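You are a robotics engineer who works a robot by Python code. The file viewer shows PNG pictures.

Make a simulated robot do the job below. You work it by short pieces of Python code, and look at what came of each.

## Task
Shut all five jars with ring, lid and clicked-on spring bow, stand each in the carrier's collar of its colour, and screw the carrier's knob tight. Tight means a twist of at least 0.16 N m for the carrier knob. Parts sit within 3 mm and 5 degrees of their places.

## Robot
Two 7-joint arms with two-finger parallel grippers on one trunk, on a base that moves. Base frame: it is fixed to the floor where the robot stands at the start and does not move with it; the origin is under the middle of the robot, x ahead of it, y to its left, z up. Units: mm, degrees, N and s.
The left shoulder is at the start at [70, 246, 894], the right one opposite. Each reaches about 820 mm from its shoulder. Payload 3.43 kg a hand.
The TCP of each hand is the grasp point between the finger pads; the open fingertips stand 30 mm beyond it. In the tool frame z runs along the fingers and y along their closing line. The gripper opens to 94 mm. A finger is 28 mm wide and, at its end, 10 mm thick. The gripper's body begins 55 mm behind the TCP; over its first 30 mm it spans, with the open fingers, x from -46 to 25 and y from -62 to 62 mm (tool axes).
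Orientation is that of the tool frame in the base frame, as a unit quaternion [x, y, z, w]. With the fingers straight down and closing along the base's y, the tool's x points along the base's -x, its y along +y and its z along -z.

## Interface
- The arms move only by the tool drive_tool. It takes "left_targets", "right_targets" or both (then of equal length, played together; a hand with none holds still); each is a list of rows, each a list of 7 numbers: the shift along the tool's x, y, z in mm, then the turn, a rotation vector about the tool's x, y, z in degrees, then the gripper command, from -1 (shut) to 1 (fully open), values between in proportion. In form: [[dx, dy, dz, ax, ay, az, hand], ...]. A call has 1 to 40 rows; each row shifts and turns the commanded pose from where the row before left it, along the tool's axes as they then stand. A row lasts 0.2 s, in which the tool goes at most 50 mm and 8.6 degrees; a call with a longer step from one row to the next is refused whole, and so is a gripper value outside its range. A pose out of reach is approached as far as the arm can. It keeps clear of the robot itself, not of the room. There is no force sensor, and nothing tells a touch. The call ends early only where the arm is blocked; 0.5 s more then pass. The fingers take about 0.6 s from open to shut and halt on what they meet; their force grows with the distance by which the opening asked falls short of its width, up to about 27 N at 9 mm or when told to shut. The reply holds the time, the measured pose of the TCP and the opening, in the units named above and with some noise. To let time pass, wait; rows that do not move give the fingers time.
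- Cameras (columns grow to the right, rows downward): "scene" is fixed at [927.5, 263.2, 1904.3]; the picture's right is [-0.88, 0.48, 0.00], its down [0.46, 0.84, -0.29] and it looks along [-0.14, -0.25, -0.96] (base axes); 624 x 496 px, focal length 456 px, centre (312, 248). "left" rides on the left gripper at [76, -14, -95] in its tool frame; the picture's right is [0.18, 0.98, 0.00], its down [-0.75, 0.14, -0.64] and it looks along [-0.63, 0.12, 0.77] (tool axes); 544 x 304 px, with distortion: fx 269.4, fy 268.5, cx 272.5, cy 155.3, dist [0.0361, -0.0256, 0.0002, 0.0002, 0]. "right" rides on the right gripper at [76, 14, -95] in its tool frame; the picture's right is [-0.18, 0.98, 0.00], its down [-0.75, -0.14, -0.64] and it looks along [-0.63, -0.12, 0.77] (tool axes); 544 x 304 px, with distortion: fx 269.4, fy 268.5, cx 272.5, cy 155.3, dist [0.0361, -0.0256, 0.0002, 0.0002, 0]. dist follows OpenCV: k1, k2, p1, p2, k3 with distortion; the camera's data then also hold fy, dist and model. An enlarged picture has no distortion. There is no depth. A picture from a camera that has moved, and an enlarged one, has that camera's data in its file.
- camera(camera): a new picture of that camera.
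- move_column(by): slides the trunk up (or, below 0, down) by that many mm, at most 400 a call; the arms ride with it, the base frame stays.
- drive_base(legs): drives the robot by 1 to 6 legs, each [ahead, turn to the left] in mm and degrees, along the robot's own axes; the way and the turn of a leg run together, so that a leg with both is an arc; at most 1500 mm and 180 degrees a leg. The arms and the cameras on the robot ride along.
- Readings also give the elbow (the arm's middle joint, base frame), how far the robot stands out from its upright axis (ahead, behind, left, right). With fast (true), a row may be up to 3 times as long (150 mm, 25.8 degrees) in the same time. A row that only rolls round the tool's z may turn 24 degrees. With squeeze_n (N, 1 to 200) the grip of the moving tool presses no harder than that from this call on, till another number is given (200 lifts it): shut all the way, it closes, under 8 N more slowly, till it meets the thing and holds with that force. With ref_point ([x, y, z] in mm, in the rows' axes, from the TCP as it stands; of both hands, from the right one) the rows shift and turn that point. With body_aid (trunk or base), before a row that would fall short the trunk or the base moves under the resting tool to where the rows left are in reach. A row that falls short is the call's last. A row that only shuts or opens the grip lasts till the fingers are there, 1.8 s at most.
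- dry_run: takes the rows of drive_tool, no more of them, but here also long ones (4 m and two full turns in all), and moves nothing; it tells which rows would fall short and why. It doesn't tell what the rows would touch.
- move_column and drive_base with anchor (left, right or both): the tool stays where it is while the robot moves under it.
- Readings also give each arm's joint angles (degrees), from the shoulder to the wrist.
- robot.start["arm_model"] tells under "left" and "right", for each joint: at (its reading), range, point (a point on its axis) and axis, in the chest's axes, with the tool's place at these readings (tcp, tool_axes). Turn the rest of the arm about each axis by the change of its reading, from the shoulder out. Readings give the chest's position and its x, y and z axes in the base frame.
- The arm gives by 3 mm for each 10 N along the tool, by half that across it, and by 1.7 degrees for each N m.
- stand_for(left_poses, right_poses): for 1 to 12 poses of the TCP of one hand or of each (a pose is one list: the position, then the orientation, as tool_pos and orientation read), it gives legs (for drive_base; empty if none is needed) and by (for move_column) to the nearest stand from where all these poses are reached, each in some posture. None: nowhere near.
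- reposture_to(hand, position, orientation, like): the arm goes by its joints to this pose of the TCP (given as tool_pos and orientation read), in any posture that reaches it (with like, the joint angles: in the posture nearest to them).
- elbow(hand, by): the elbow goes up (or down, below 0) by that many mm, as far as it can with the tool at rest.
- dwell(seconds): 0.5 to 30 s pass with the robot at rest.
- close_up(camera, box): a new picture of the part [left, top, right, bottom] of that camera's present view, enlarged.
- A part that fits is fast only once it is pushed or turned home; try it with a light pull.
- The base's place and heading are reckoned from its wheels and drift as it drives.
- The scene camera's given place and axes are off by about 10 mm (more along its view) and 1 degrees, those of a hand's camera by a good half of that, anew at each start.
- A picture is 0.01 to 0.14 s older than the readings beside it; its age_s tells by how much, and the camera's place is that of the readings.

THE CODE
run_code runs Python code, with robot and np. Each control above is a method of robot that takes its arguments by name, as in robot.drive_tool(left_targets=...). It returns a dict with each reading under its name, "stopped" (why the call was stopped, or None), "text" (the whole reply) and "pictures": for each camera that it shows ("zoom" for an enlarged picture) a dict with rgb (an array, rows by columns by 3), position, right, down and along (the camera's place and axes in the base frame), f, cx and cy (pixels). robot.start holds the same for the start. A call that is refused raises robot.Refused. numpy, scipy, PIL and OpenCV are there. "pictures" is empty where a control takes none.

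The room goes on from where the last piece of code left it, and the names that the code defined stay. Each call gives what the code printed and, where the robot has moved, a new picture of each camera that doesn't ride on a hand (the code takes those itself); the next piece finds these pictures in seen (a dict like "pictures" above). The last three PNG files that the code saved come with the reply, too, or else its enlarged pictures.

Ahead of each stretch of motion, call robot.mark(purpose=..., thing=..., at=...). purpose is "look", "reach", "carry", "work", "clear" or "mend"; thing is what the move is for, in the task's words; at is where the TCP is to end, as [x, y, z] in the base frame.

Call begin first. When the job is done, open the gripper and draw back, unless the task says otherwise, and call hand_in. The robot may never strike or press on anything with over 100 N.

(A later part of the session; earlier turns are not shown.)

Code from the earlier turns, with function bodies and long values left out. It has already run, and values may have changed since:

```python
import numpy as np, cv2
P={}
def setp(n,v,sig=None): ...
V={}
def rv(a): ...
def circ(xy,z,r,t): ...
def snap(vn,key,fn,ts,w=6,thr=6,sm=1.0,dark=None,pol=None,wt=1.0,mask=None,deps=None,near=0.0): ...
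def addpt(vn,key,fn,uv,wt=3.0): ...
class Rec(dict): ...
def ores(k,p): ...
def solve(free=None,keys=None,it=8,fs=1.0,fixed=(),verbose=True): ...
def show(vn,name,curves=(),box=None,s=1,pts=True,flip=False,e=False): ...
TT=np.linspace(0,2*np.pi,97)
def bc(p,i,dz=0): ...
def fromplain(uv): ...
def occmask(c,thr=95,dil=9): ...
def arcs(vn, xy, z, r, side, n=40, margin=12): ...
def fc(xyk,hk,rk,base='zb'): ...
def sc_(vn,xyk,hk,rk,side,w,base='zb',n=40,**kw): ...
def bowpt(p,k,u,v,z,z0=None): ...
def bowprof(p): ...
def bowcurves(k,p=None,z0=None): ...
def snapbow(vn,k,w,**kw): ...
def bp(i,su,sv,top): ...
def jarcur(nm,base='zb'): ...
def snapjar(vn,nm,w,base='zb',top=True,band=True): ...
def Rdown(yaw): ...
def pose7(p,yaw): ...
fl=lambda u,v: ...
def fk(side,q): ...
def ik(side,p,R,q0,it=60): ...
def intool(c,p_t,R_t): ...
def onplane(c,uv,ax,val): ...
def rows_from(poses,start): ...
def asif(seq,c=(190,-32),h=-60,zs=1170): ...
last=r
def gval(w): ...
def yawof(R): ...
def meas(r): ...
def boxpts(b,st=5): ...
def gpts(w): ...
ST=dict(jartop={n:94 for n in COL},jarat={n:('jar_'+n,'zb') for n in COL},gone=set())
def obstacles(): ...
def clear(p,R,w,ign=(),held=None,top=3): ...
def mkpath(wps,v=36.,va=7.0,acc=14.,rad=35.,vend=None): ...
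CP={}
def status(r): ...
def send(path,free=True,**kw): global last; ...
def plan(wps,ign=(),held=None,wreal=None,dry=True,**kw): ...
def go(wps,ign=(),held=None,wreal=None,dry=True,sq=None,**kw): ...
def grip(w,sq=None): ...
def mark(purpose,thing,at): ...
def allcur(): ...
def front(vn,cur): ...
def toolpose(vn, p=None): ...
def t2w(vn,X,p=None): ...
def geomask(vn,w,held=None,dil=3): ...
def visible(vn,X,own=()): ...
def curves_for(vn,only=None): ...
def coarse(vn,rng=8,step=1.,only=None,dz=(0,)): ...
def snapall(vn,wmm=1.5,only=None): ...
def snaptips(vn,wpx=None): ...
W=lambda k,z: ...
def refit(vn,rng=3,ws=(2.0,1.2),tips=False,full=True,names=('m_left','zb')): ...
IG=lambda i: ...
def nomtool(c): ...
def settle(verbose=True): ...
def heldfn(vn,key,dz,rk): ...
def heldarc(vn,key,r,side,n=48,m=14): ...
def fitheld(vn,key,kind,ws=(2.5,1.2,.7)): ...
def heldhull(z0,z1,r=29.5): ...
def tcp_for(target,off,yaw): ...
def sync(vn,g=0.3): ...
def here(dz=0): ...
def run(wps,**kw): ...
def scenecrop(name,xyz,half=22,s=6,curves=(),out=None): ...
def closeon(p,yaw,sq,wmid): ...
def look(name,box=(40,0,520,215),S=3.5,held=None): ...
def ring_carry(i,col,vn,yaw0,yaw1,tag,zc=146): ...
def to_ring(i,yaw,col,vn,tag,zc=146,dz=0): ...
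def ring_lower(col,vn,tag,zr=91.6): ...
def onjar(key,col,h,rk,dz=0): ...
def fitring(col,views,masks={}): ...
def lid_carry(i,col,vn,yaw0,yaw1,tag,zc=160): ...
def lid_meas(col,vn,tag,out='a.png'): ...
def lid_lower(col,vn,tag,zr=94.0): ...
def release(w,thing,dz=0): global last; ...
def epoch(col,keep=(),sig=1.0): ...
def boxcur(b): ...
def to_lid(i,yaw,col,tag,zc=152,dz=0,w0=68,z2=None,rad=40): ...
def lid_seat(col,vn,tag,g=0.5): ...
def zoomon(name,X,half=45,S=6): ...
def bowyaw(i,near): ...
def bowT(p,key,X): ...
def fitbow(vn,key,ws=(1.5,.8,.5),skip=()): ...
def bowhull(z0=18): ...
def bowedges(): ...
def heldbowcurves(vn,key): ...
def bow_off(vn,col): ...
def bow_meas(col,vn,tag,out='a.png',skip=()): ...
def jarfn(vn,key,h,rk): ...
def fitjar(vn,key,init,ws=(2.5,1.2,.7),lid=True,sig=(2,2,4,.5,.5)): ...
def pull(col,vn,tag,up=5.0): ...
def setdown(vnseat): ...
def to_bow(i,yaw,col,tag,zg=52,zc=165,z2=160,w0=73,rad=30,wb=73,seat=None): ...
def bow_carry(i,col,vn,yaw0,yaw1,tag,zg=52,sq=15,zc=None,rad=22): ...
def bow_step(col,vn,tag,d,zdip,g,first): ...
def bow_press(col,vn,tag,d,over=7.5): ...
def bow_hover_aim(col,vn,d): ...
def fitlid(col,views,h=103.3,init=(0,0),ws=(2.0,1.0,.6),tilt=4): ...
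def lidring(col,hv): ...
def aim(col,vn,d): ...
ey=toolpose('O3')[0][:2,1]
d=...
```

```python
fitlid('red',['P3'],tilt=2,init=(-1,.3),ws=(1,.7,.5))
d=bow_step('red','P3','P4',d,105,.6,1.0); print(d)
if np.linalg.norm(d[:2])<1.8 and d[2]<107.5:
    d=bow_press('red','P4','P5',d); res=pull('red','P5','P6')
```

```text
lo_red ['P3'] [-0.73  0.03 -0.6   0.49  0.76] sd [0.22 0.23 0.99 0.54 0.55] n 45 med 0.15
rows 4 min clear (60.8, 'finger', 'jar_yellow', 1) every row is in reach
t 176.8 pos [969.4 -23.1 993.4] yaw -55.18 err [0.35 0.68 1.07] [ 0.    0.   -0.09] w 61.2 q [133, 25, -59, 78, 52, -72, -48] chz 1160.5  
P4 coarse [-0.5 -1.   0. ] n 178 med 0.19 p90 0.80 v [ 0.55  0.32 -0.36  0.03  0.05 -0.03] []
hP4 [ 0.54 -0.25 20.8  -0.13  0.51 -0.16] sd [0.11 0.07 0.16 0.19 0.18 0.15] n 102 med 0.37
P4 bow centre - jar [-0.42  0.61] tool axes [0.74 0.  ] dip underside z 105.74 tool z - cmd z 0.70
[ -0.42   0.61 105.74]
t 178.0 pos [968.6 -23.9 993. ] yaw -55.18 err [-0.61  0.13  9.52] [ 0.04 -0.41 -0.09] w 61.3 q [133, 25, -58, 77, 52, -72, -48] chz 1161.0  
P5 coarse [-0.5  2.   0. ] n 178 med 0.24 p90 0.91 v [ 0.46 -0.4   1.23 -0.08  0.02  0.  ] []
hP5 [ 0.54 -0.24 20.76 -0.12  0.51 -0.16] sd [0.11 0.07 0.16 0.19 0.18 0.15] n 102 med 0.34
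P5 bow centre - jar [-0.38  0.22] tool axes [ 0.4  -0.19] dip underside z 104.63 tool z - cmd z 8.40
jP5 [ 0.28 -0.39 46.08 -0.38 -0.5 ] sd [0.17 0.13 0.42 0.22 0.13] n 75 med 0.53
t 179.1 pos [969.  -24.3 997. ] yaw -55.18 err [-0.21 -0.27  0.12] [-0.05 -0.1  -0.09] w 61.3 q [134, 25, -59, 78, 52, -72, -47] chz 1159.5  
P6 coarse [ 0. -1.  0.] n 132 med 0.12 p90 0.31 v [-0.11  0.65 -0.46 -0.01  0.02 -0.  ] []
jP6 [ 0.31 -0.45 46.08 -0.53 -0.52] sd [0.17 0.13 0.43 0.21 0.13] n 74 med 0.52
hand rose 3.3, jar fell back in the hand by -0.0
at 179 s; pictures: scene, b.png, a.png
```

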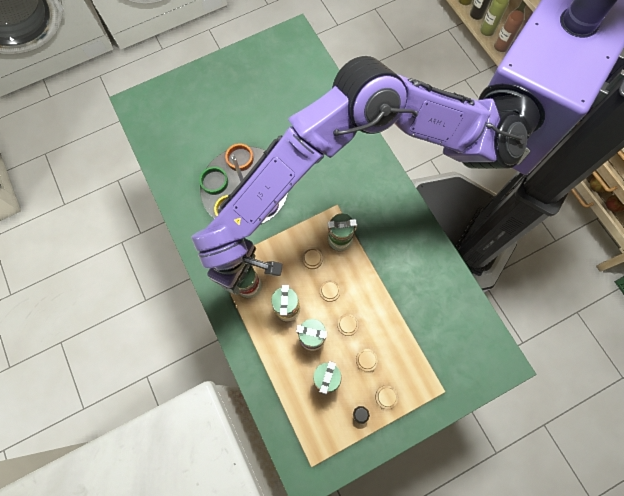

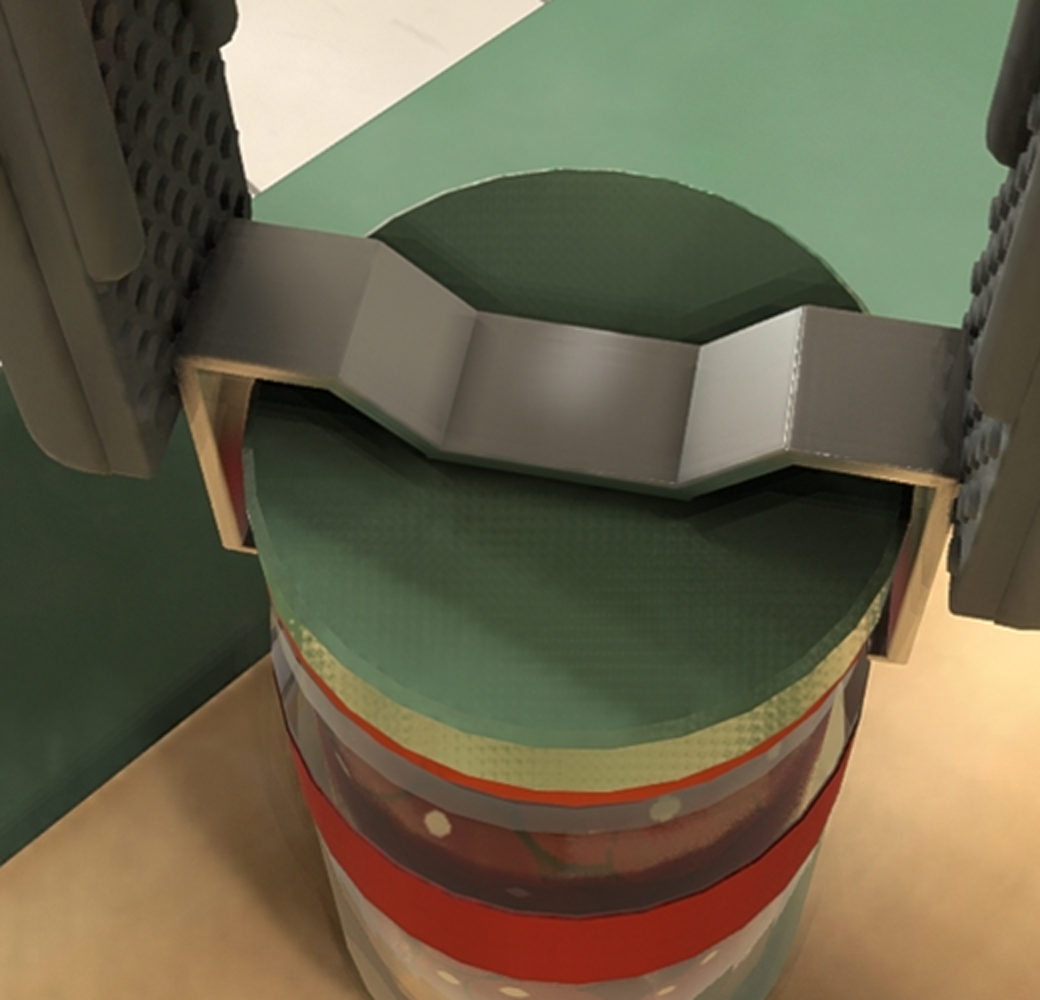

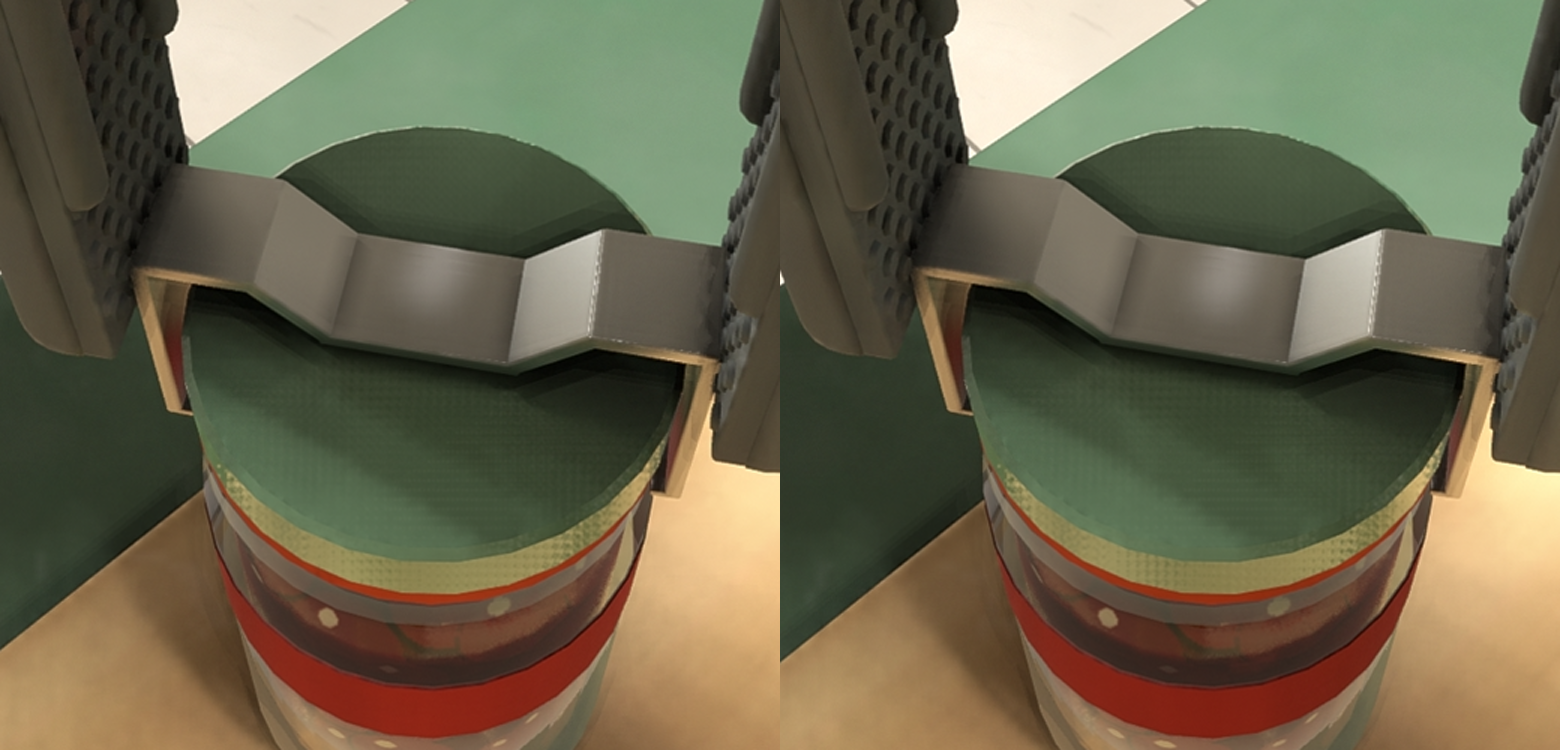

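```python
def WC(k,z): return np.array([P[k][0],P[k][1],P['zc'][0]+z])
def jar_in_hand(col,vn):
    R,t=toolpose(vn); e=R.T@(W('jar_'+col,90.8)-t); n=R.T@np.array([0,0,-1.])
    return np.r_[e,np.degrees(-n[1]),np.degrees(n[0])]
def jarbottom(vn,key):
    q=P[key]; return t2w(vn,rv([q[3],q[4],0])@np.array([0,0,90.0])+q[:3])
def jarhull(zt): return np.vstack([circ([0,0],z,r_,TT[::4]) for z,r_ in ((zt-25,32),(zt+45,30),(zt+90,28.5))])
setp('away',[0.,2000.],1e-3)
def jar_meas(col,tag,init,out='a.png',sig=(1,1,1,.25,.25),full=False):
    look(tag,held=jarhull(init[2])); refit(tag,full=full,names=('zc','col_'+col))
    V[tag]['occ']=geomask(tag,V[tag]['w'])
    cur=fitjar(tag,'j'+tag,init,ws=(1.5,1,.7),lid=False,sig=sig)
    d=jarbottom(tag,'j'+tag)-WC('col_'+col,0); print('jar bottom - collar',d,'tool z - cmd z %.2f'%(toolpose(tag)[1][2]-CP['p'][2]))
    q=P['j'+tag]; cur.append(jarfn(tag,'j'+tag,-88,'r_fl')(P,TT))
    cur+=[fc('col_'+col,'h_col',r_,'zc')(P,TT) for r_ in('r_col','ri_col')]
    show(tag,out,front(tag,cur),flip=True,s=.9)
    return d
jr=jar_in_hand('red','P5'); print(jr)
ST['jartop']['red']=114; epoch('red'); ST['heldjar']={'red'}; ST['jarat']['red']=('away','zb')
zt=jr[2]+90
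mark('carry','jar',WC('col_red',zt))
p0=here(); zc_=P['zc'][0]
run([(np.r_[p0[:2],zc_+zt+42],CP['yaw'],0),([835,-160,zc_+zt+42],-42,0),(WC('col_red',zt+42),-35,0),(WC('col_red',zt+28),-35,0)],held=(29,zt),wreal=61,v=24,va=5,acc=6,rad=50)
d=jar_meas('red','Q1',jr,full=True)
```

```text
[ 0.32 -0.02 44.6   0.21  0.07]
rows 20 min clear (8.0, 'held', 'col_red', 19) every row is in reach
t 183.5 pos [ 787.5 -265.1 1016.7] yaw -35.17 err [-1.19 -1.94 -0.3 ] [-0.18  0.18 -0.17] w 61.3 q [139, -12, -38, 99, 57, -68, -2] chz 1159.4  
Q1 coarse [ 0.5 -0.5  0. ] n 157 med 0.16 p90 0.69 v [-0.21 -0.04 -0.24  0.06  0.02  0.07] [('zc', array([854.57])), ('col_red', array([ 788.75, -263.14]))]
jQ1 [ 0.34 -0.02 44.34  0.22  0.17] sd [0.27 0.17 0.81 0.23 0.22] n 48 med 0.29
jar bottom - collar [-2.32 -0.41 27.  ] tool z - cmd z -1.09
at 184 s; pictures: scene, a.png
```

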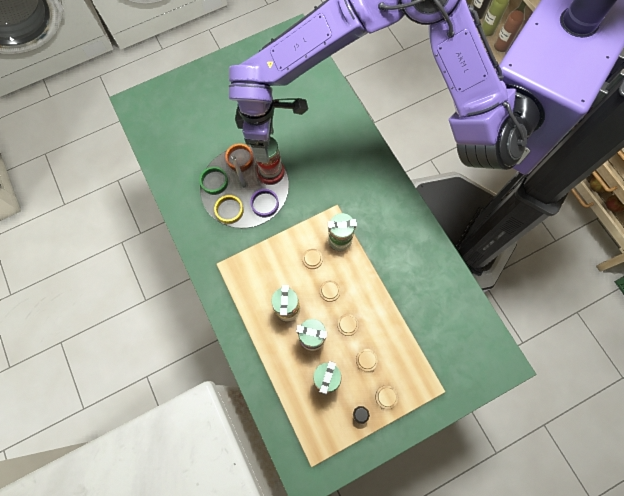

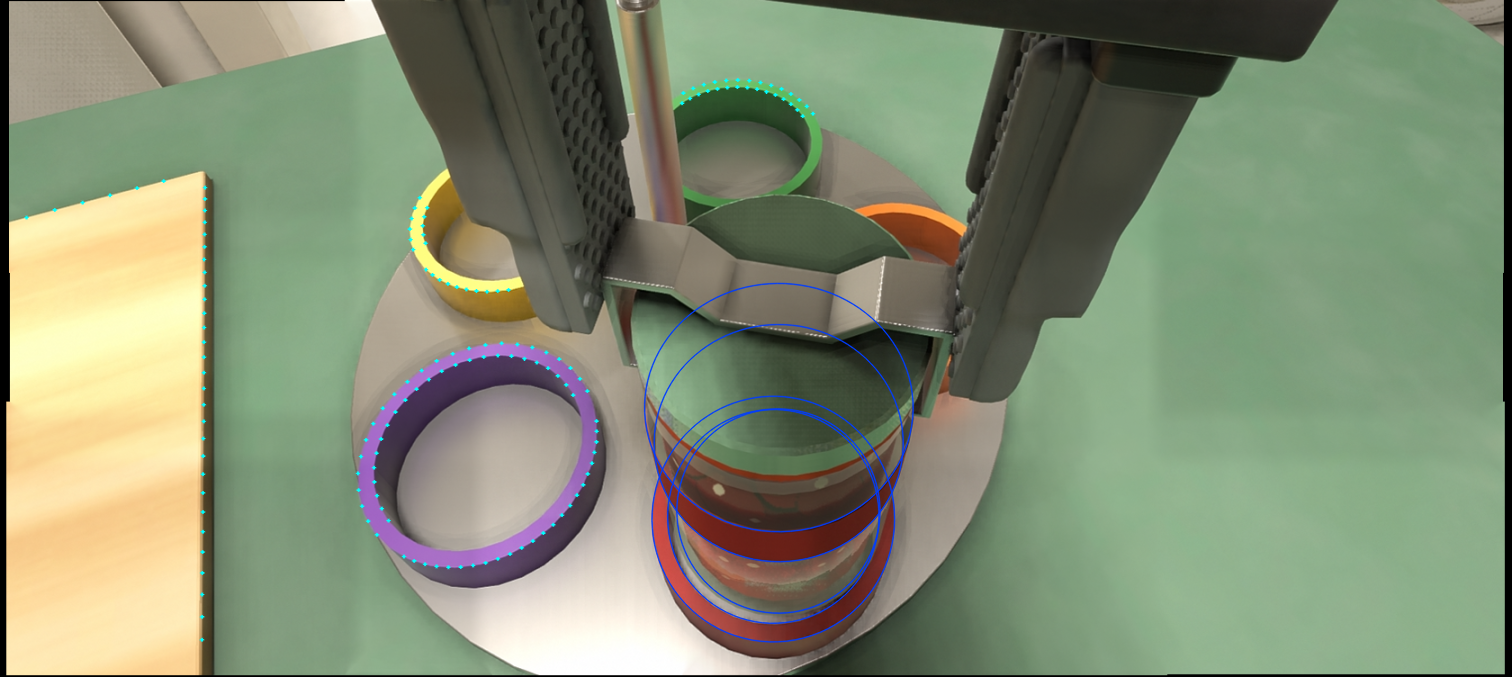

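```python
def jar_step(col,vn,tag,d,zto,g,first=1.5,v=7):
    sync(vn); yaw=CP['yaw']; p=here()-np.r_[g*d[:2],0]
    run([(p+[0,0,-first],yaw,0),(p+[0,0,-(d[2]-zto)],yaw,0)],wreal=61,v=v,va=2,acc=5,rad=2)
    return jar_meas(col,tag,P['j'+vn],sig=(.5,.5,.5,.2,.2))
d=jar_step('red','Q1','Q2',d,15,.8)
if np.linalg.norm(d[:2])<2 and d[2]<17: d=jar_step('red','Q2','Q3',d,-2.5,.5)
```

```text
rows 4 min clear (41.5, 'finger', 'post', 1) every row is in reach
t 184.9 pos [ 790.7 -263.3 1005. ] yaw -35.17 err [ 1.12 -0.27  1.09] [-0.07 -0.22 -0.1 ] w 61.3 q [138, -12, -38, 99, 57, -67, -3] chz 1159.4  
Q2 coarse [-1.  0.  0.] n 160 med 0.13 p90 0.54 v [ 0.27 -0.1   0.75  0.02 -0.   -0.05] [('zc', array([854.57])), ('col_red', array([ 788.75, -263.14]))]
jQ2 [ 0.37 -0.08 44.29  0.24  0.23] sd [0.17 0.14 0.46 0.19 0.18] n 48 med 0.31
jar bottom - collar [ 0.92  0.51 15.62] tool z - cmd z 0.58
rows 4 min clear (31.2, 'body', 'post', 3) every row is in reach
t 186.1 pos [ 791.2 -263.2  989.6] yaw -35.17 err [ 1.28 -0.04  3.23] [-0.1  -0.33 -0.08] w 61.3 q [136, -11, -37, 99, 57, -64, -4] chz 1160.1  
Q3 coarse [-0.5  0.   0. ] n 159 med 0.15 p90 0.59 v [ 0.02 -0.3   0.36  0.01 -0.02  0.  ] [('zc', array([854.57])), ('col_red', array([ 788.75, -263.14]))]
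jQ3 [ 0.35 -0.06 44.24  0.26  0.29] sd [0.17 0.14 0.46 0.19 0.18] n 48 med 0.27
jar bottom - collar [0.92 0.22 0.29] tool z - cmd z 2.74
at 186 s; pictures: scene, a.png
```

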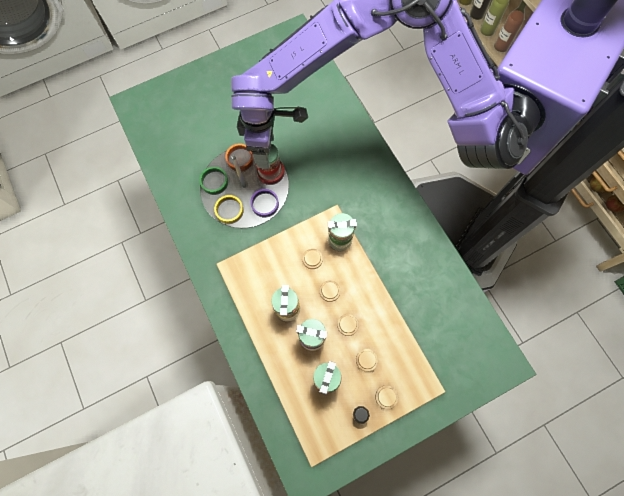

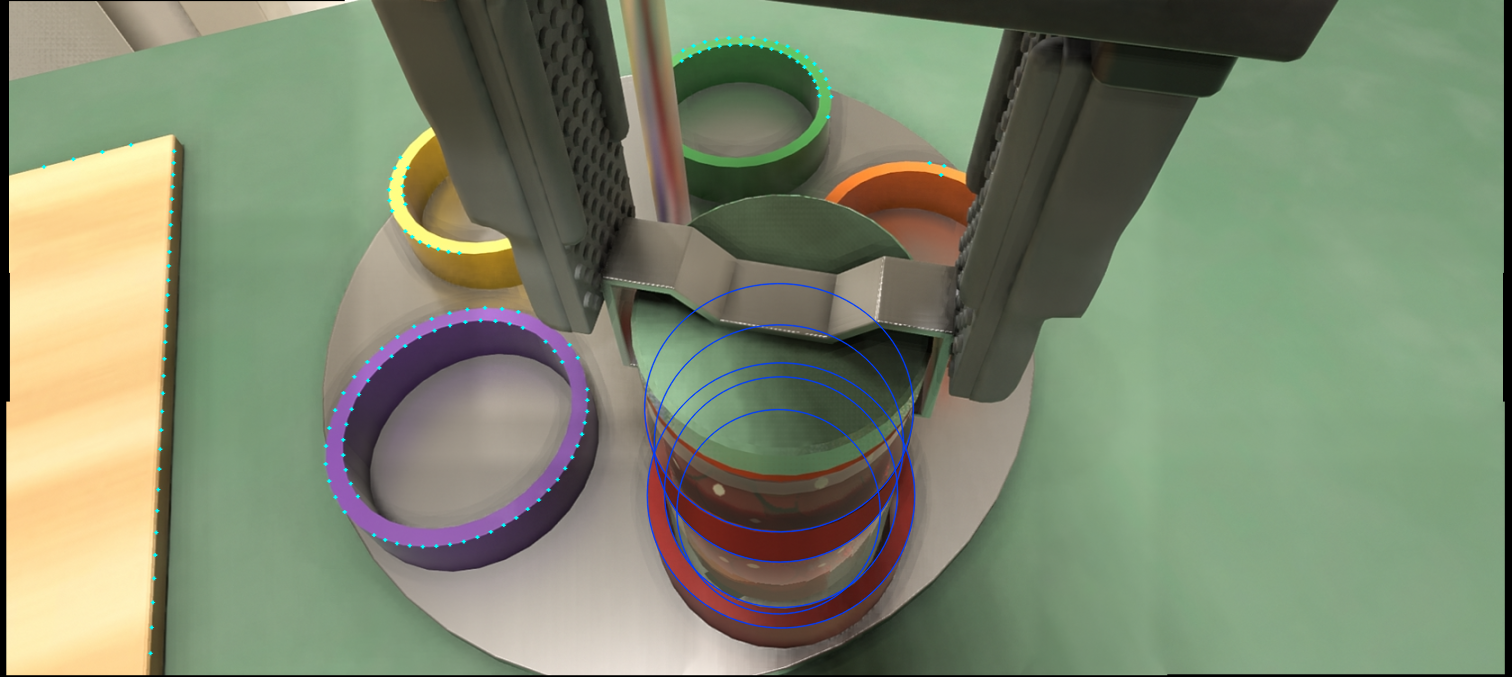

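```python
def placed(col,d):
    setp('jc_'+col,P['col_'+col]+d[:2],1.0); ST['jarat'][col]=('jc_'+col,'zc2'); ST['heldjar']=set()
setp('zc2',P['zc'][0]-0.6,.6)
def to_jar(col,yaw,prev,tag,w0,zc=172,dz=-1.2,via=(),rad=40,zg=88):
    y0=CP['yaw']; CP['w']=w0
    wps=[(np.r_[CP['p'][:2],P['zb'][0]+zc],y0,w0)]+list(via)+[(W('jar_'+col,zc-4),yaw,71),(W('jar_'+col,zg),yaw,71)]
    path,ok=plan(wps,ign=('jar_'+col,'jar_'+prev),rad=rad); assert ok
    c=min(clear(p,Rdown(y),w,top=1)[0] for p,y,w in path); print(c); assert c[0]>1.5
    release(w0,'jar',dz); mark('reach','jar',W('jar_'+col,zg)); send(path)
    look(tag); refit(tag,names=('jar_'+col,)); R,t=toolpose(tag); d=t-W('jar_'+col,0); print('tool - jar',d)
    show(tag,'c.png',front(tag,allcur()),flip=True,s=.7)
    return d
placed('red',d)
d=to_jar('green',-24,'red','R1',73)
scenecrop('Sr',WC('col_red',50),half=30,out='b.png');
```

```text
rows 14 min clear (29.0, 'body', 'jar_green', 13) every row is in reach
(3.5, 'finger', 'jar_green')
t 190.1 pos [725.7 -19.3 944. ] yaw -23.90 err [ 0.84  0.23 -0.54] [0.14 0.09 0.1 ] w 70.5 q [155, 3, -52, 138, 47, -34, -38] chz 1160.9  
R1 coarse [-1. -1.  0.] n 70 med 0.20 p90 1.52 v [ 0.63  0.77  0.27 -0.   -0.03  0.02] [('jar_green', array([724.56, -19.9 ]))]
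tool - jar [ 0.91  0.15 87.37]
at 190 s; pictures: scene, c.png, b.png
```

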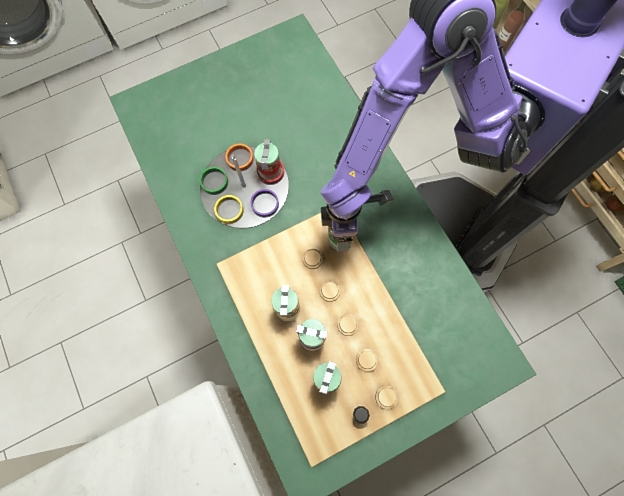

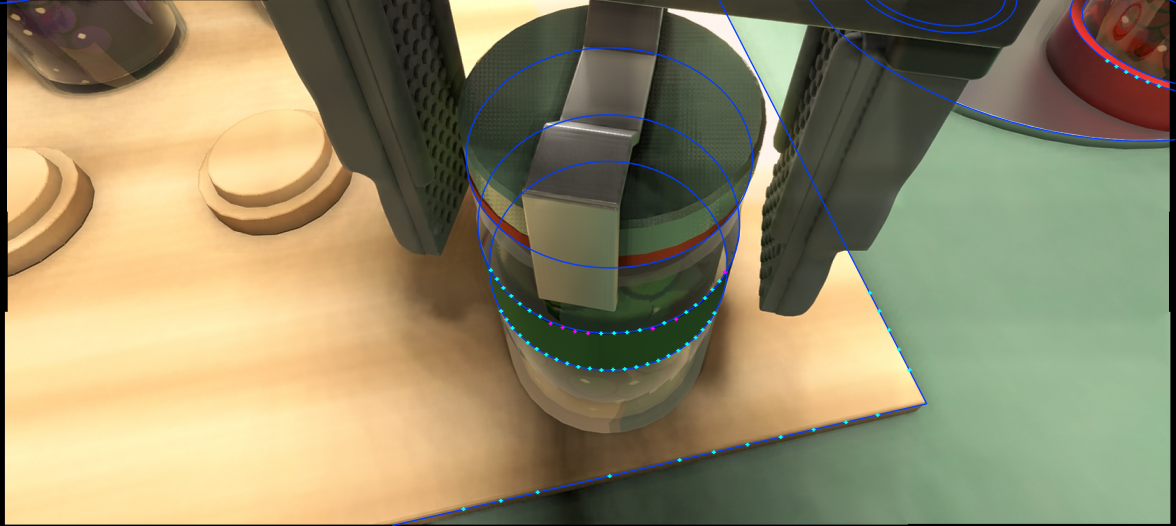

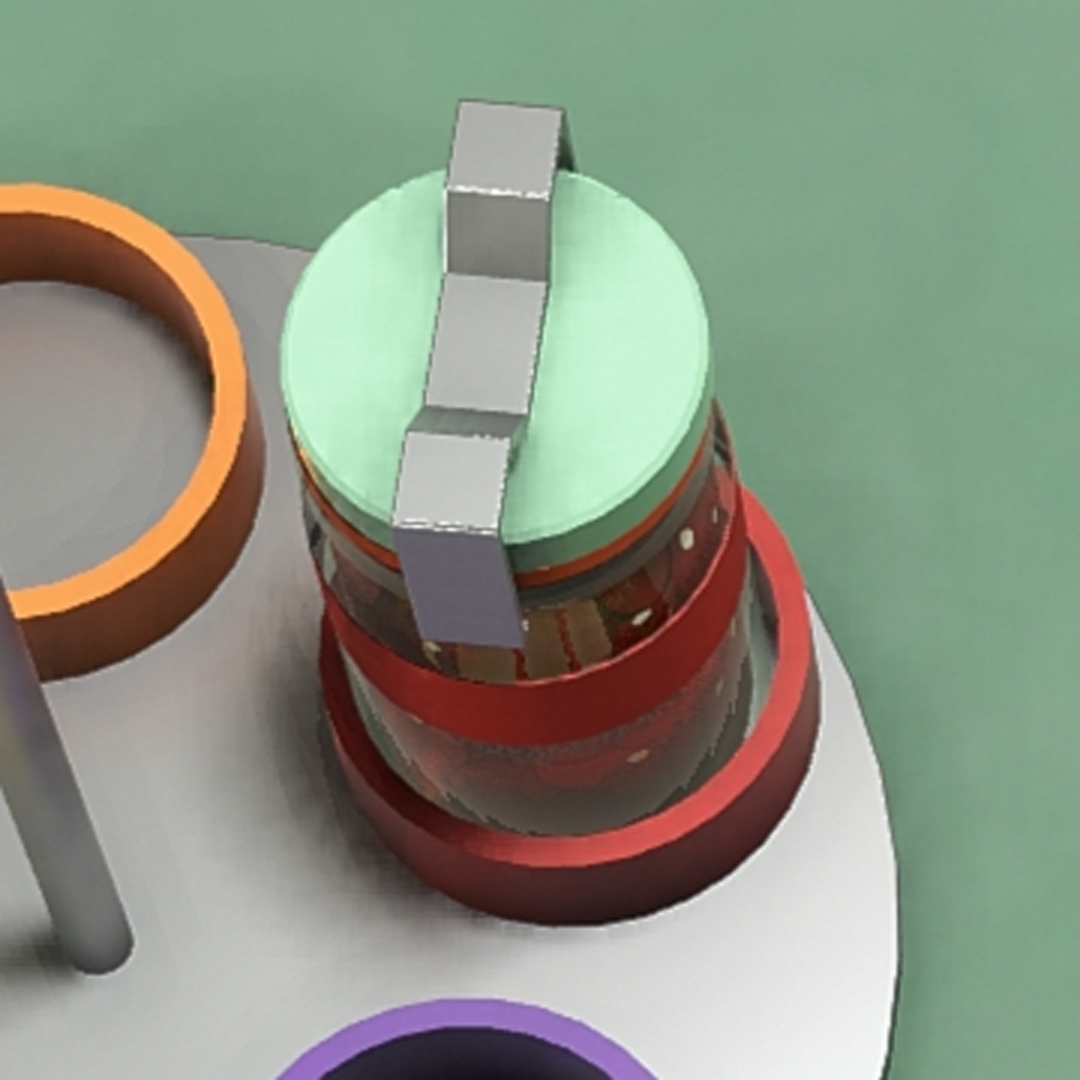

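```python
def jar_carry(col,vn,yaw0,via,yaw1,tag,lift=42,zg=87.5,sq=22,rad=50,lift2=None,v=32):
    sync(vn); closeon(W('jar_'+col,zg),yaw0,sq,63)
    assert 52<last['left_grip_width']<59
    zt=zg-0.8; jr=np.array([0,0,zt-90,0,0.]); zc_=P['zc'][0]; pj=P['jar_'+col].copy()
    epoch(col); ST['heldjar']={col}; ST['jarat'][col]=('away','zb')
    mark('carry','jar',WC('col_'+col,zt))
    wps=[(np.r_[pj,zc_+zt+lift],yaw0,0)]+[([x,y,zc_+zt+z],yw,0) for x,y,z,yw in via]+[(WC('col_'+col,zt+(lift2 or lift)),yaw1,0),(WC('col_'+col,zt+29),yaw1,0)]
    run(wps,held=(29,zt),wreal=56,v=v,va=6.5,acc=9,rad=rad)
    return jar_meas(col,tag,jr,sig=(1.5,.7,1,.4,.4),full=True)
d=jar_carry('green','R1',-24,[(925,-150,42,0),(945,-240,42,10)],15,'R2')
```

```text
t 191.0 pos [724.3 -21.  945. ] yaw -23.90 err [-0.26 -1.1   1.02] [ 0.02 -0.47  0.1 ] w 56.9 q [155, 3, -52, 138, 47, -33, -38] chz 1160.9  
rows 19 min clear (9.0, 'held', 'col_green', 18) every row is in reach
t 195.3 pos [ 924.8 -308.1  972.1] yaw 14.93 err [-0.96  0.51  1.83] [ 0.24 -0.08 -0.07] w 56.9 q [114, 9, -41, 53, 59, -83, 60] chz 1159.8  
R2 coarse [-1.  1.  0.] n 85 med 0.23 p90 0.38 v [ 0.7  -0.57 -0.34 -0.02 -0.06  0.03] [('zc', array([854.64])), ('col_green', array([ 925.69, -308.58]))]
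jR2 [-0.36 -0.07 -4.08  0.11  0.34] sd [0.34 0.2  0.7  0.32 0.27] n 46 med 0.28
jar bottom - collar [-0.74  0.83 30.47] tool z - cmd z 0.77
at 195 s; pictures: scene, a.png
```

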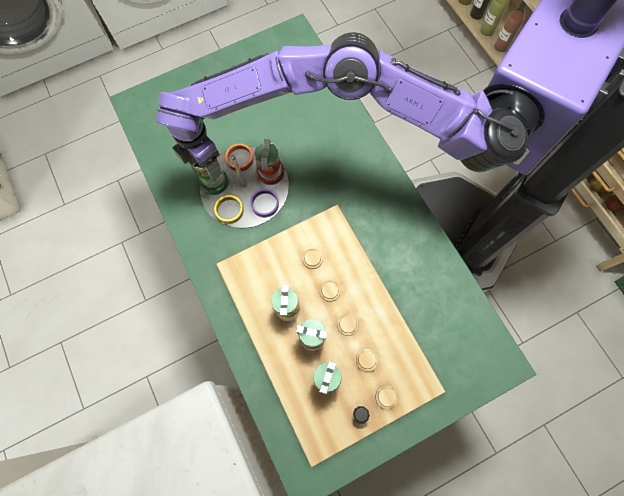

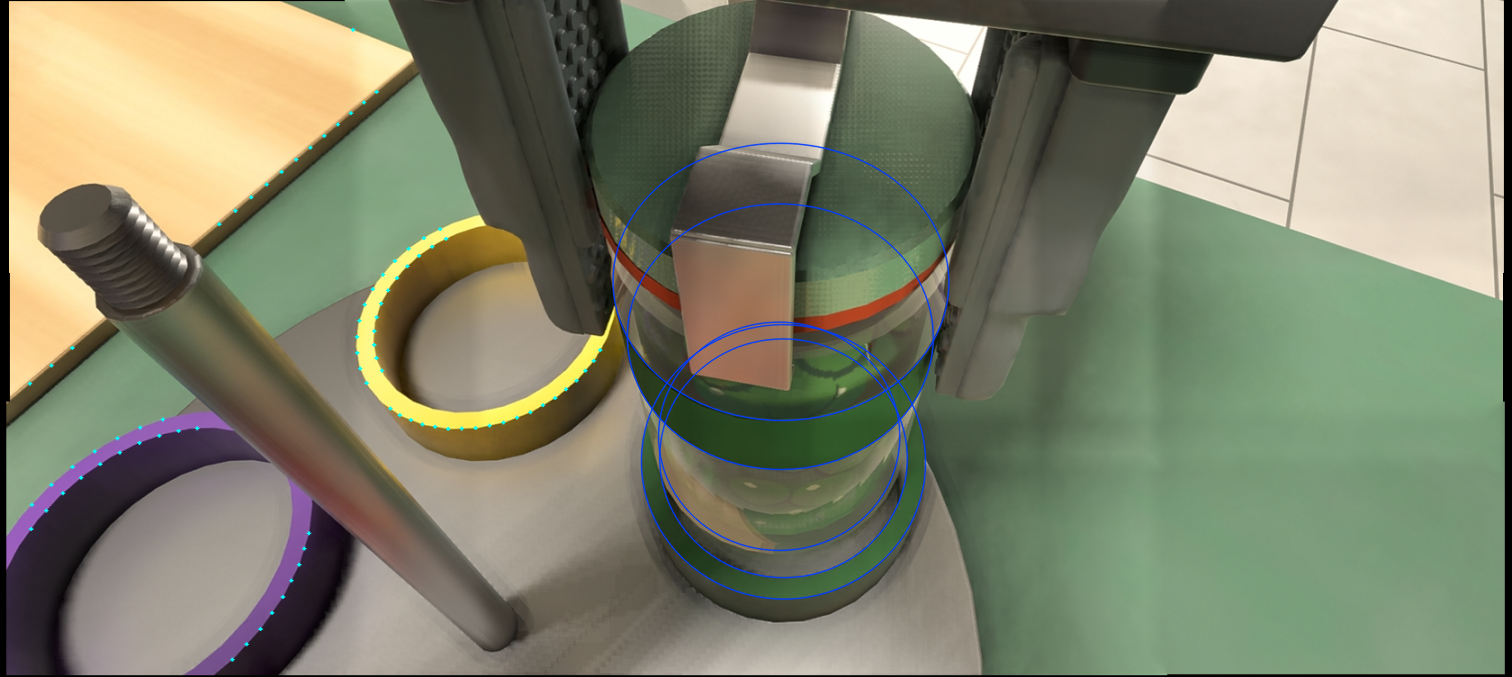

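```python
def jar_step(col,vn,tag,d,zto,g,first=1.5,v=7):
    sync(vn); yaw=CP['yaw']; p=here()-np.r_[g*d[:2],0]
    run([(p+[0,0,-first],yaw,0),(p+[0,0,-(d[2]-zto)],yaw,0)],wreal=57,v=v,va=2,acc=5,rad=2)
    return jar_meas(col,tag,P['j'+vn],sig=(.5,.5,.5,.2,.2))
d=jar_step('green','R2','R3',d,15,.6)
if np.linalg.norm(d[:2])<2 and d[2]<17: d=jar_step('green','R3','R4',d,-2.0,.5)
```

```text
rows 4 min clear (16.3, 'body', 'post', 3) every row is in reach
t 196.4 pos [ 926.5 -310.1  955.8] yaw 14.93 err [ 1.06 -1.78  0.24] [ 0.13 -0.1  -0.07] w 56.9 q [112, 10, -40, 52, 59, -81, 60] chz 1159.8  
R3 coarse [0. 0. 0.] n 78 med 0.27 p90 0.48 v [-0.13 -0.18 -0.08  0.03  0.   -0.  ] [('zc', array([854.64])), ('col_green', array([ 925.69, -308.58]))]
jR3 [-0.34 -0.06 -4.2   0.14  0.4 ] sd [0.19 0.13 0.42 0.18 0.17] n 46 med 0.29
jar bottom - collar [ 0.35  0.05 14.95] tool z - cmd z -0.17
rows 4 min clear (11.8, 'wrist', 'post', 3) every row is in reach
t 197.6 pos [ 925.2 -308.4  941.1] yaw 14.95 err [-0.89  0.05  2.66] [ 0.29 -0.42 -0.07] w 56.9 q [111, 10, -40, 52, 59, -79, 59] chz 1159.1  
R4 coarse [-1.  0.  0.] n 71 med 0.25 p90 0.42 v [ 0.92  0.04 -0.24  0.01  0.02 -0.08] [('zc', array([854.64])), ('col_green', array([ 925.69, -308.58]))]
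jR4 [-0.34 -0.07 -4.26  0.15  0.44] sd [0.19 0.12 0.41 0.18 0.17] n 46 med 0.29
jar bottom - collar [-0.22 -0.33  0.18] tool z - cmd z 2.12
at 198 s; pictures: scene, a.png
```

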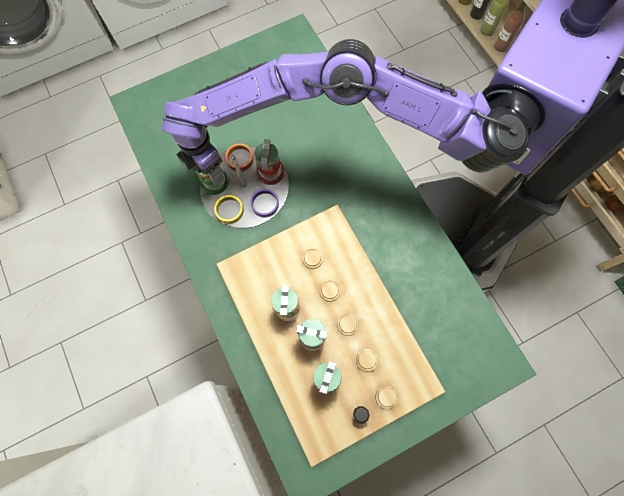

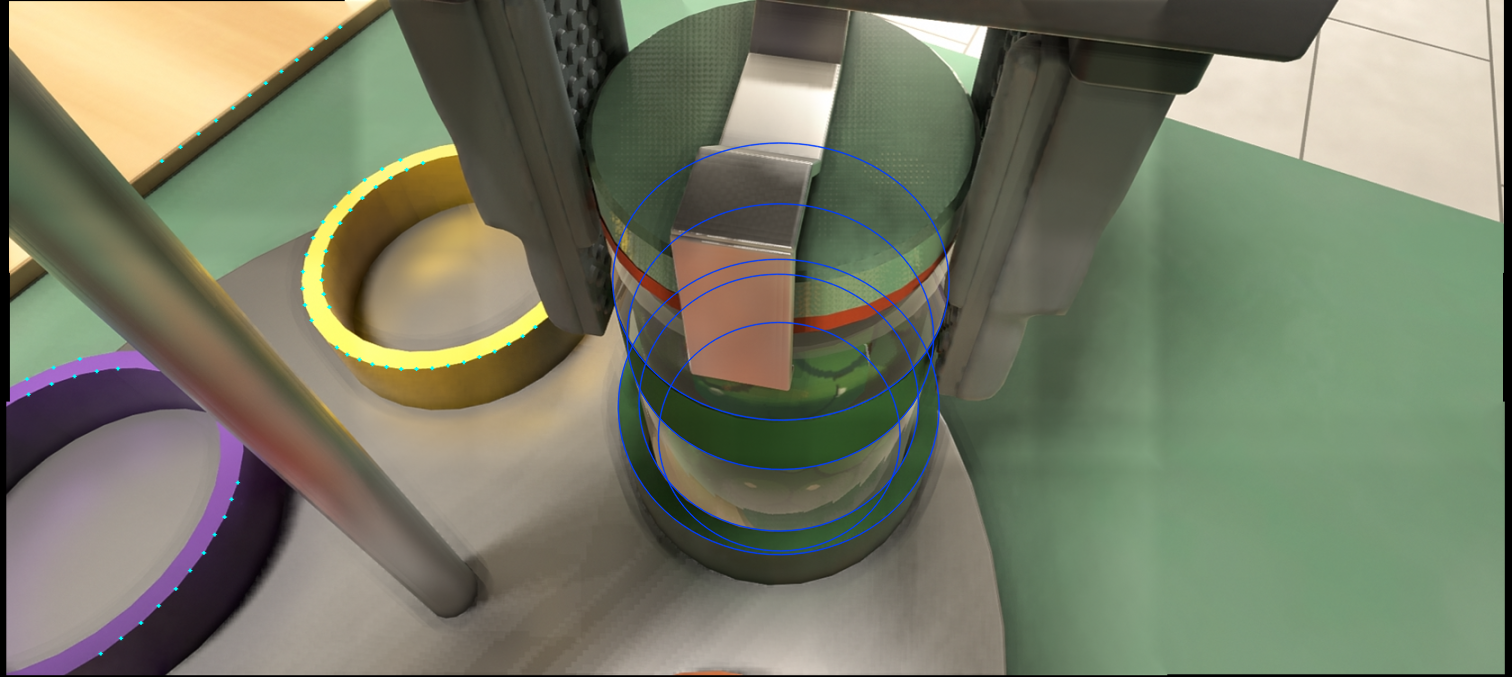

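```python
placed('green',d)
d=to_jar('yellow',48,'green','T1',70,via=[([940,-200,P['zb'][0]+176],22,71)])
if np.linalg.norm(d[:2])<3.5:
    d=jar_carry('yellow','T1',48,[(915,-70,42,15)],-22,'T2')
```

```text
rows 19 min clear (9.8, 'finger', 'jar_purple', 16) every row is in reach
(2.3, 'finger', 'jar_green')
t 202.5 pos [914.3  68.1 945.4] yaw 48.05 err [ 0.05 -0.25  0.88] [-0.16 -0.2   0.05] w 69.8 q [135, 26, -66, 95, 58, -60, 32] chz 1160.2  
T1 coarse [0. 0. 0.] n 58 med 0.60 p90 1.98 v [-0.13  0.01  0.12 -0.01  0.    0.  ] [('jar_yellow', array([914.3 ,  68.37]))]
tool - jar [-1.72  0.95 88.34]
t 203.4 pos [914.7  68.1 946. ] yaw 48.26 err [ 0.4  -0.27  1.98] [-0.06 -0.15  0.26] w 57.3 q [135, 26, -66, 94, 58, -60, 32] chz 1160.2  
rows 17 min clear (9.0, 'held', 'col_yellow', 16) every row is in reach
t 207.2 pos [ 927.3 -221.1  970.4] yaw -22.15 err [ 1.03 -1.8   0.03] [-0.4  -0.27 -0.15] w 57.2 q [126, 13, -40, 72, 48, -70, 10] chz 1160.9  
T2 coarse [0.  0.5 0. ] n 90 med 0.15 p90 0.51 v [-0.38 -0.18  0.68  0.   -0.   -0.02] [('zc', array([854.64])), ('col_yellow', array([ 926.32, -219.32]))]
jT2 [-0.09  0.02 -3.29  0.2  -0.15] sd [0.35 0.21 0.72 0.33 0.31] n 46 med 0.55
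jar bottom - collar [ 1.15 -2.39 29.45] tool z - cmd z 0.42
at 207 s; pictures: scene, c.png, a.png
```

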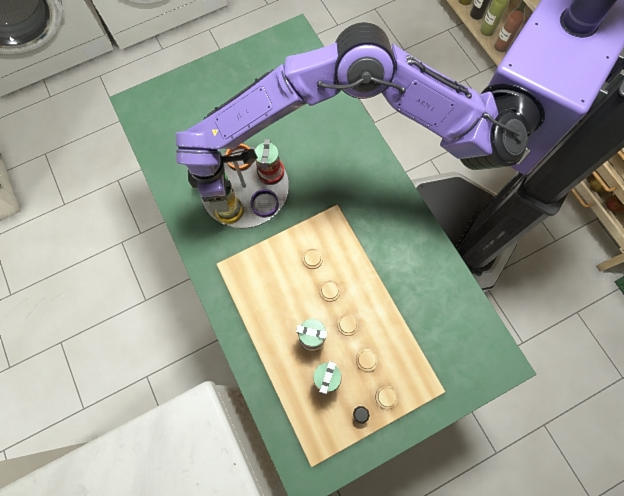

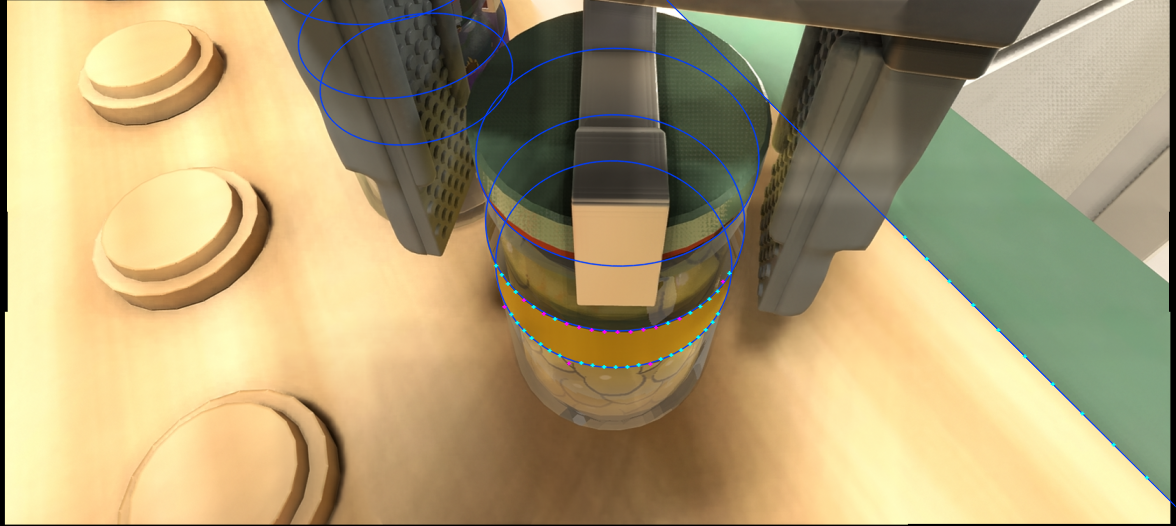

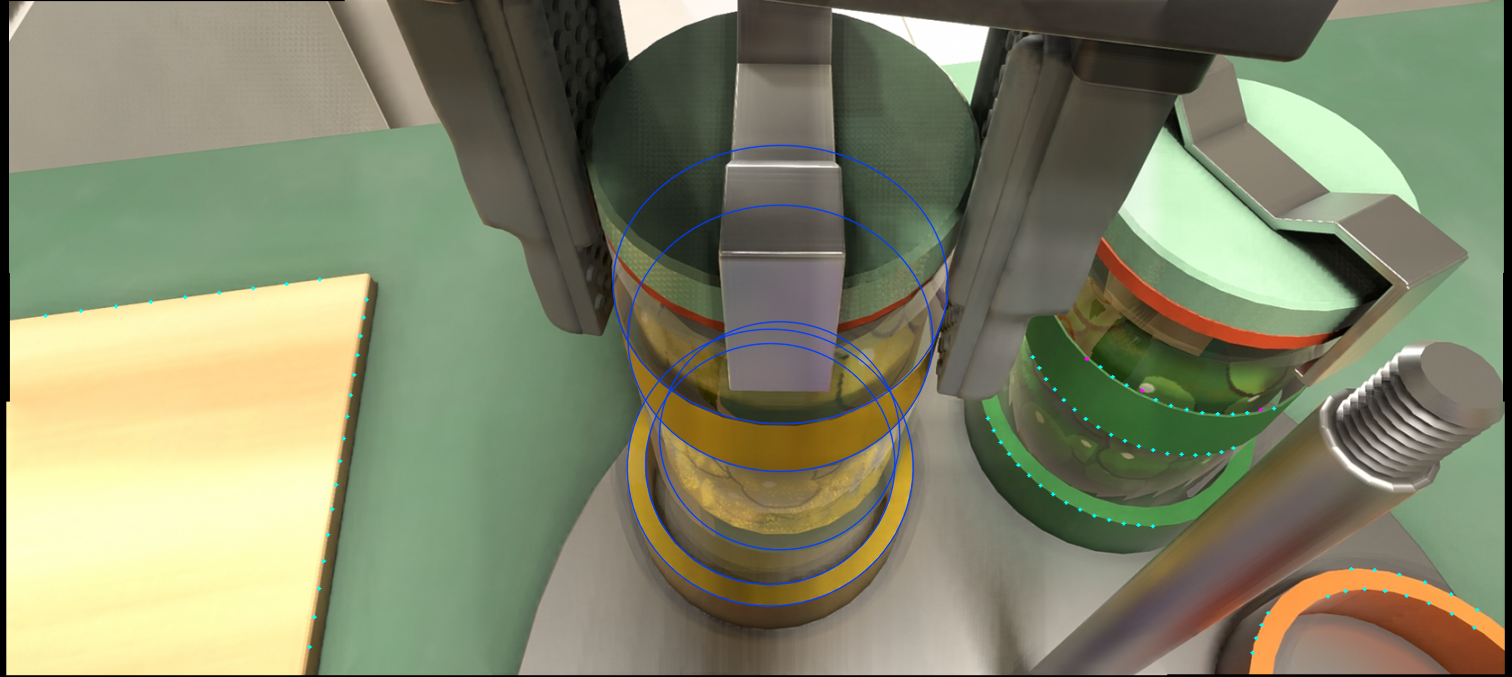

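```python
d=jar_step('yellow','T2','T3',d,15,.75)
if np.linalg.norm(d[:2])<2 and d[2]<17: d=jar_step('yellow','T3','T4',d,-2.0,.5)
```

```text
rows 4 min clear (9.6, 'body', 'post', 3) every row is in reach
t 208.6 pos [ 926.6 -220.8  955.3] yaw -22.01 err [ 0.66 -1.75 -1.04] [-0.09  0.13 -0.01] w 57.2 q [124, 13, -40, 72, 50, -70, 8] chz 1160.5  
T3 coarse [ 1.5 -0.5  0. ] n 83 med 0.16 p90 0.59 v [-0.76  0.66 -1.    0.02  0.    0.02] [('zc', array([854.64])), ('col_yellow', array([ 926.32, -219.32]))]
jT3 [-0.05  0.02 -3.18  0.22 -0.22] sd [0.19 0.13 0.43 0.19 0.18] n 46 med 0.73
jar bottom - collar [-0.17 -0.57 13.62] tool z - cmd z -1.26
rows 4 min clear (9.9, 'body', 'post', 0) every row is in reach
t 209.7 pos [ 927.8 -218.6  941.6] yaw -22.15 err [1.53 0.47 2.14] [-0.11  0.02 -0.15] w 57.2 q [122, 14, -40, 72, 50, -68, 7] chz 1159.7  
T4 coarse [-1.   0.5  0. ] n 82 med 0.20 p90 0.61 v [ 1.11 -0.17  0.06 -0.02 -0.03 -0.01] [('zc', array([854.64])), ('col_yellow', array([ 926.32, -219.32]))]
jT4 [-0.06  0.04 -3.11  0.24 -0.27] sd [0.19 0.13 0.43 0.19 0.18] n 46 med 0.66
jar bottom - collar [0.12 0.8  0.18] tool z - cmd z 2.24
at 210 s; pictures: scene, a.png
```

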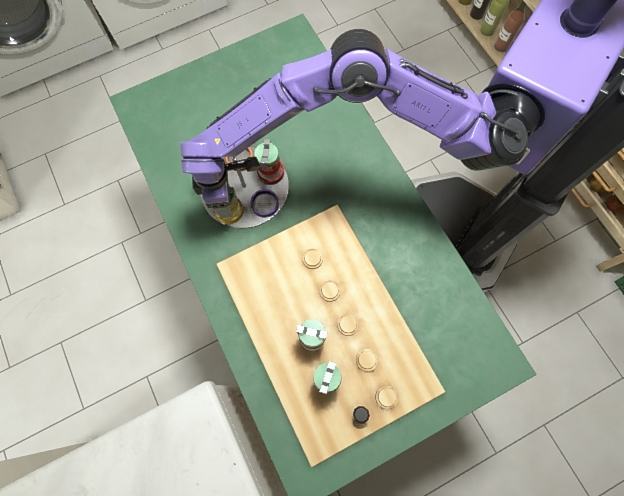

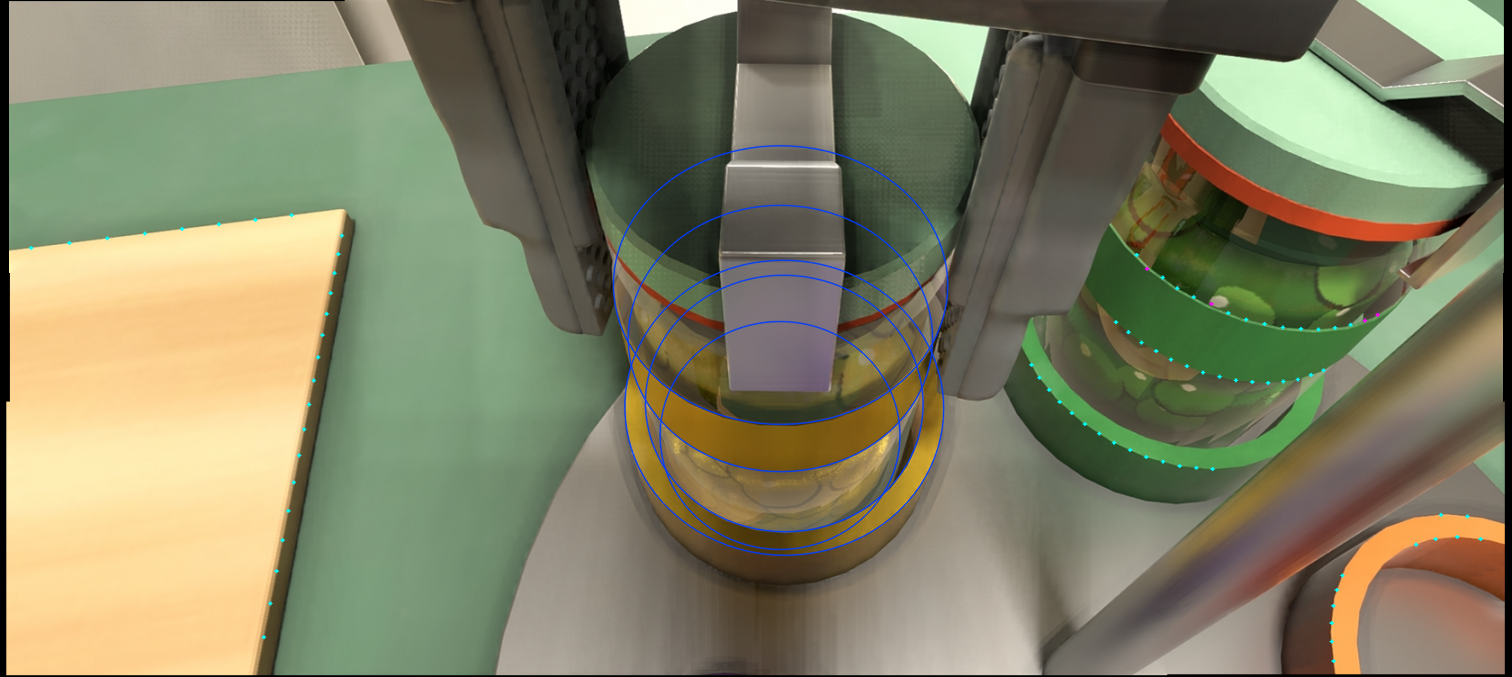

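```python
placed('yellow',d); epoch('purple',sig=1.5)
d=to_jar('purple',-32,'yellow','U1',70)
if np.linalg.norm(d[:2])<3.5:
    d=jar_carry('purple','U1',-32,[],-10,'U2')
```

```text
rows 19 min clear (5.3, 'finger', 'jar_green', 0) every row is in reach
(2.4, 'finger', 'jar_yellow')
t 214.6 pos [896.2 153.8 945.6] yaw -31.94 err [0.21 0.12 1.12] [ 0.19 -0.17  0.06] w 70.4 q [152, 36, -74, 96, 40, -53, -50] chz 1160.1  
U1 coarse [ 0.  -1.5  0. ] n 100 med 0.45 p90 1.90 v [-0.24  1.22 -0.3   0.02 -0.01  0.02] [('jar_purple', array([895.36, 153.32]))]
tool - jar [-0.57  0.06 88.77]
t 215.5 pos [897.3 153.8 944.4] yaw -31.94 err [1.94 0.48 0.52] [ 0.08 -0.14  0.06] w 57.4 q [152, 36, -74, 95, 40, -53, -50] chz 1160.1  
rows 17 min clear (9.0, 'held', 'col_purple', 16) every row is in reach
t 219.3 pos [ 842.6 -192.5  971.8] yaw -9.98 err [ 0.96 -1.34  1.56] [ 0.34 -0.03  0.02] w 57.4 q [135, -1, -43, 98, 55, -61, 10] chz 1160.0  
U2 coarse [ 1.  -0.5  0. ] n 79 med 0.12 p90 1.01 v [-0.52  0.42 -0.33  0.03  0.02  0.01] [('zc', array([854.6])), ('col_purple', array([ 841.65, -191.18]))]
jU2 [-0.27 -0.13 -3.39 -0.02  0.08] sd [0.35 0.2  0.7  0.32 0.29] n 46 med 0.29
jar bottom - collar [ 1.04  0.26 30.28] tool z - cmd z 1.24
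at 219 s; pictures: scene, c.png, a.png
```

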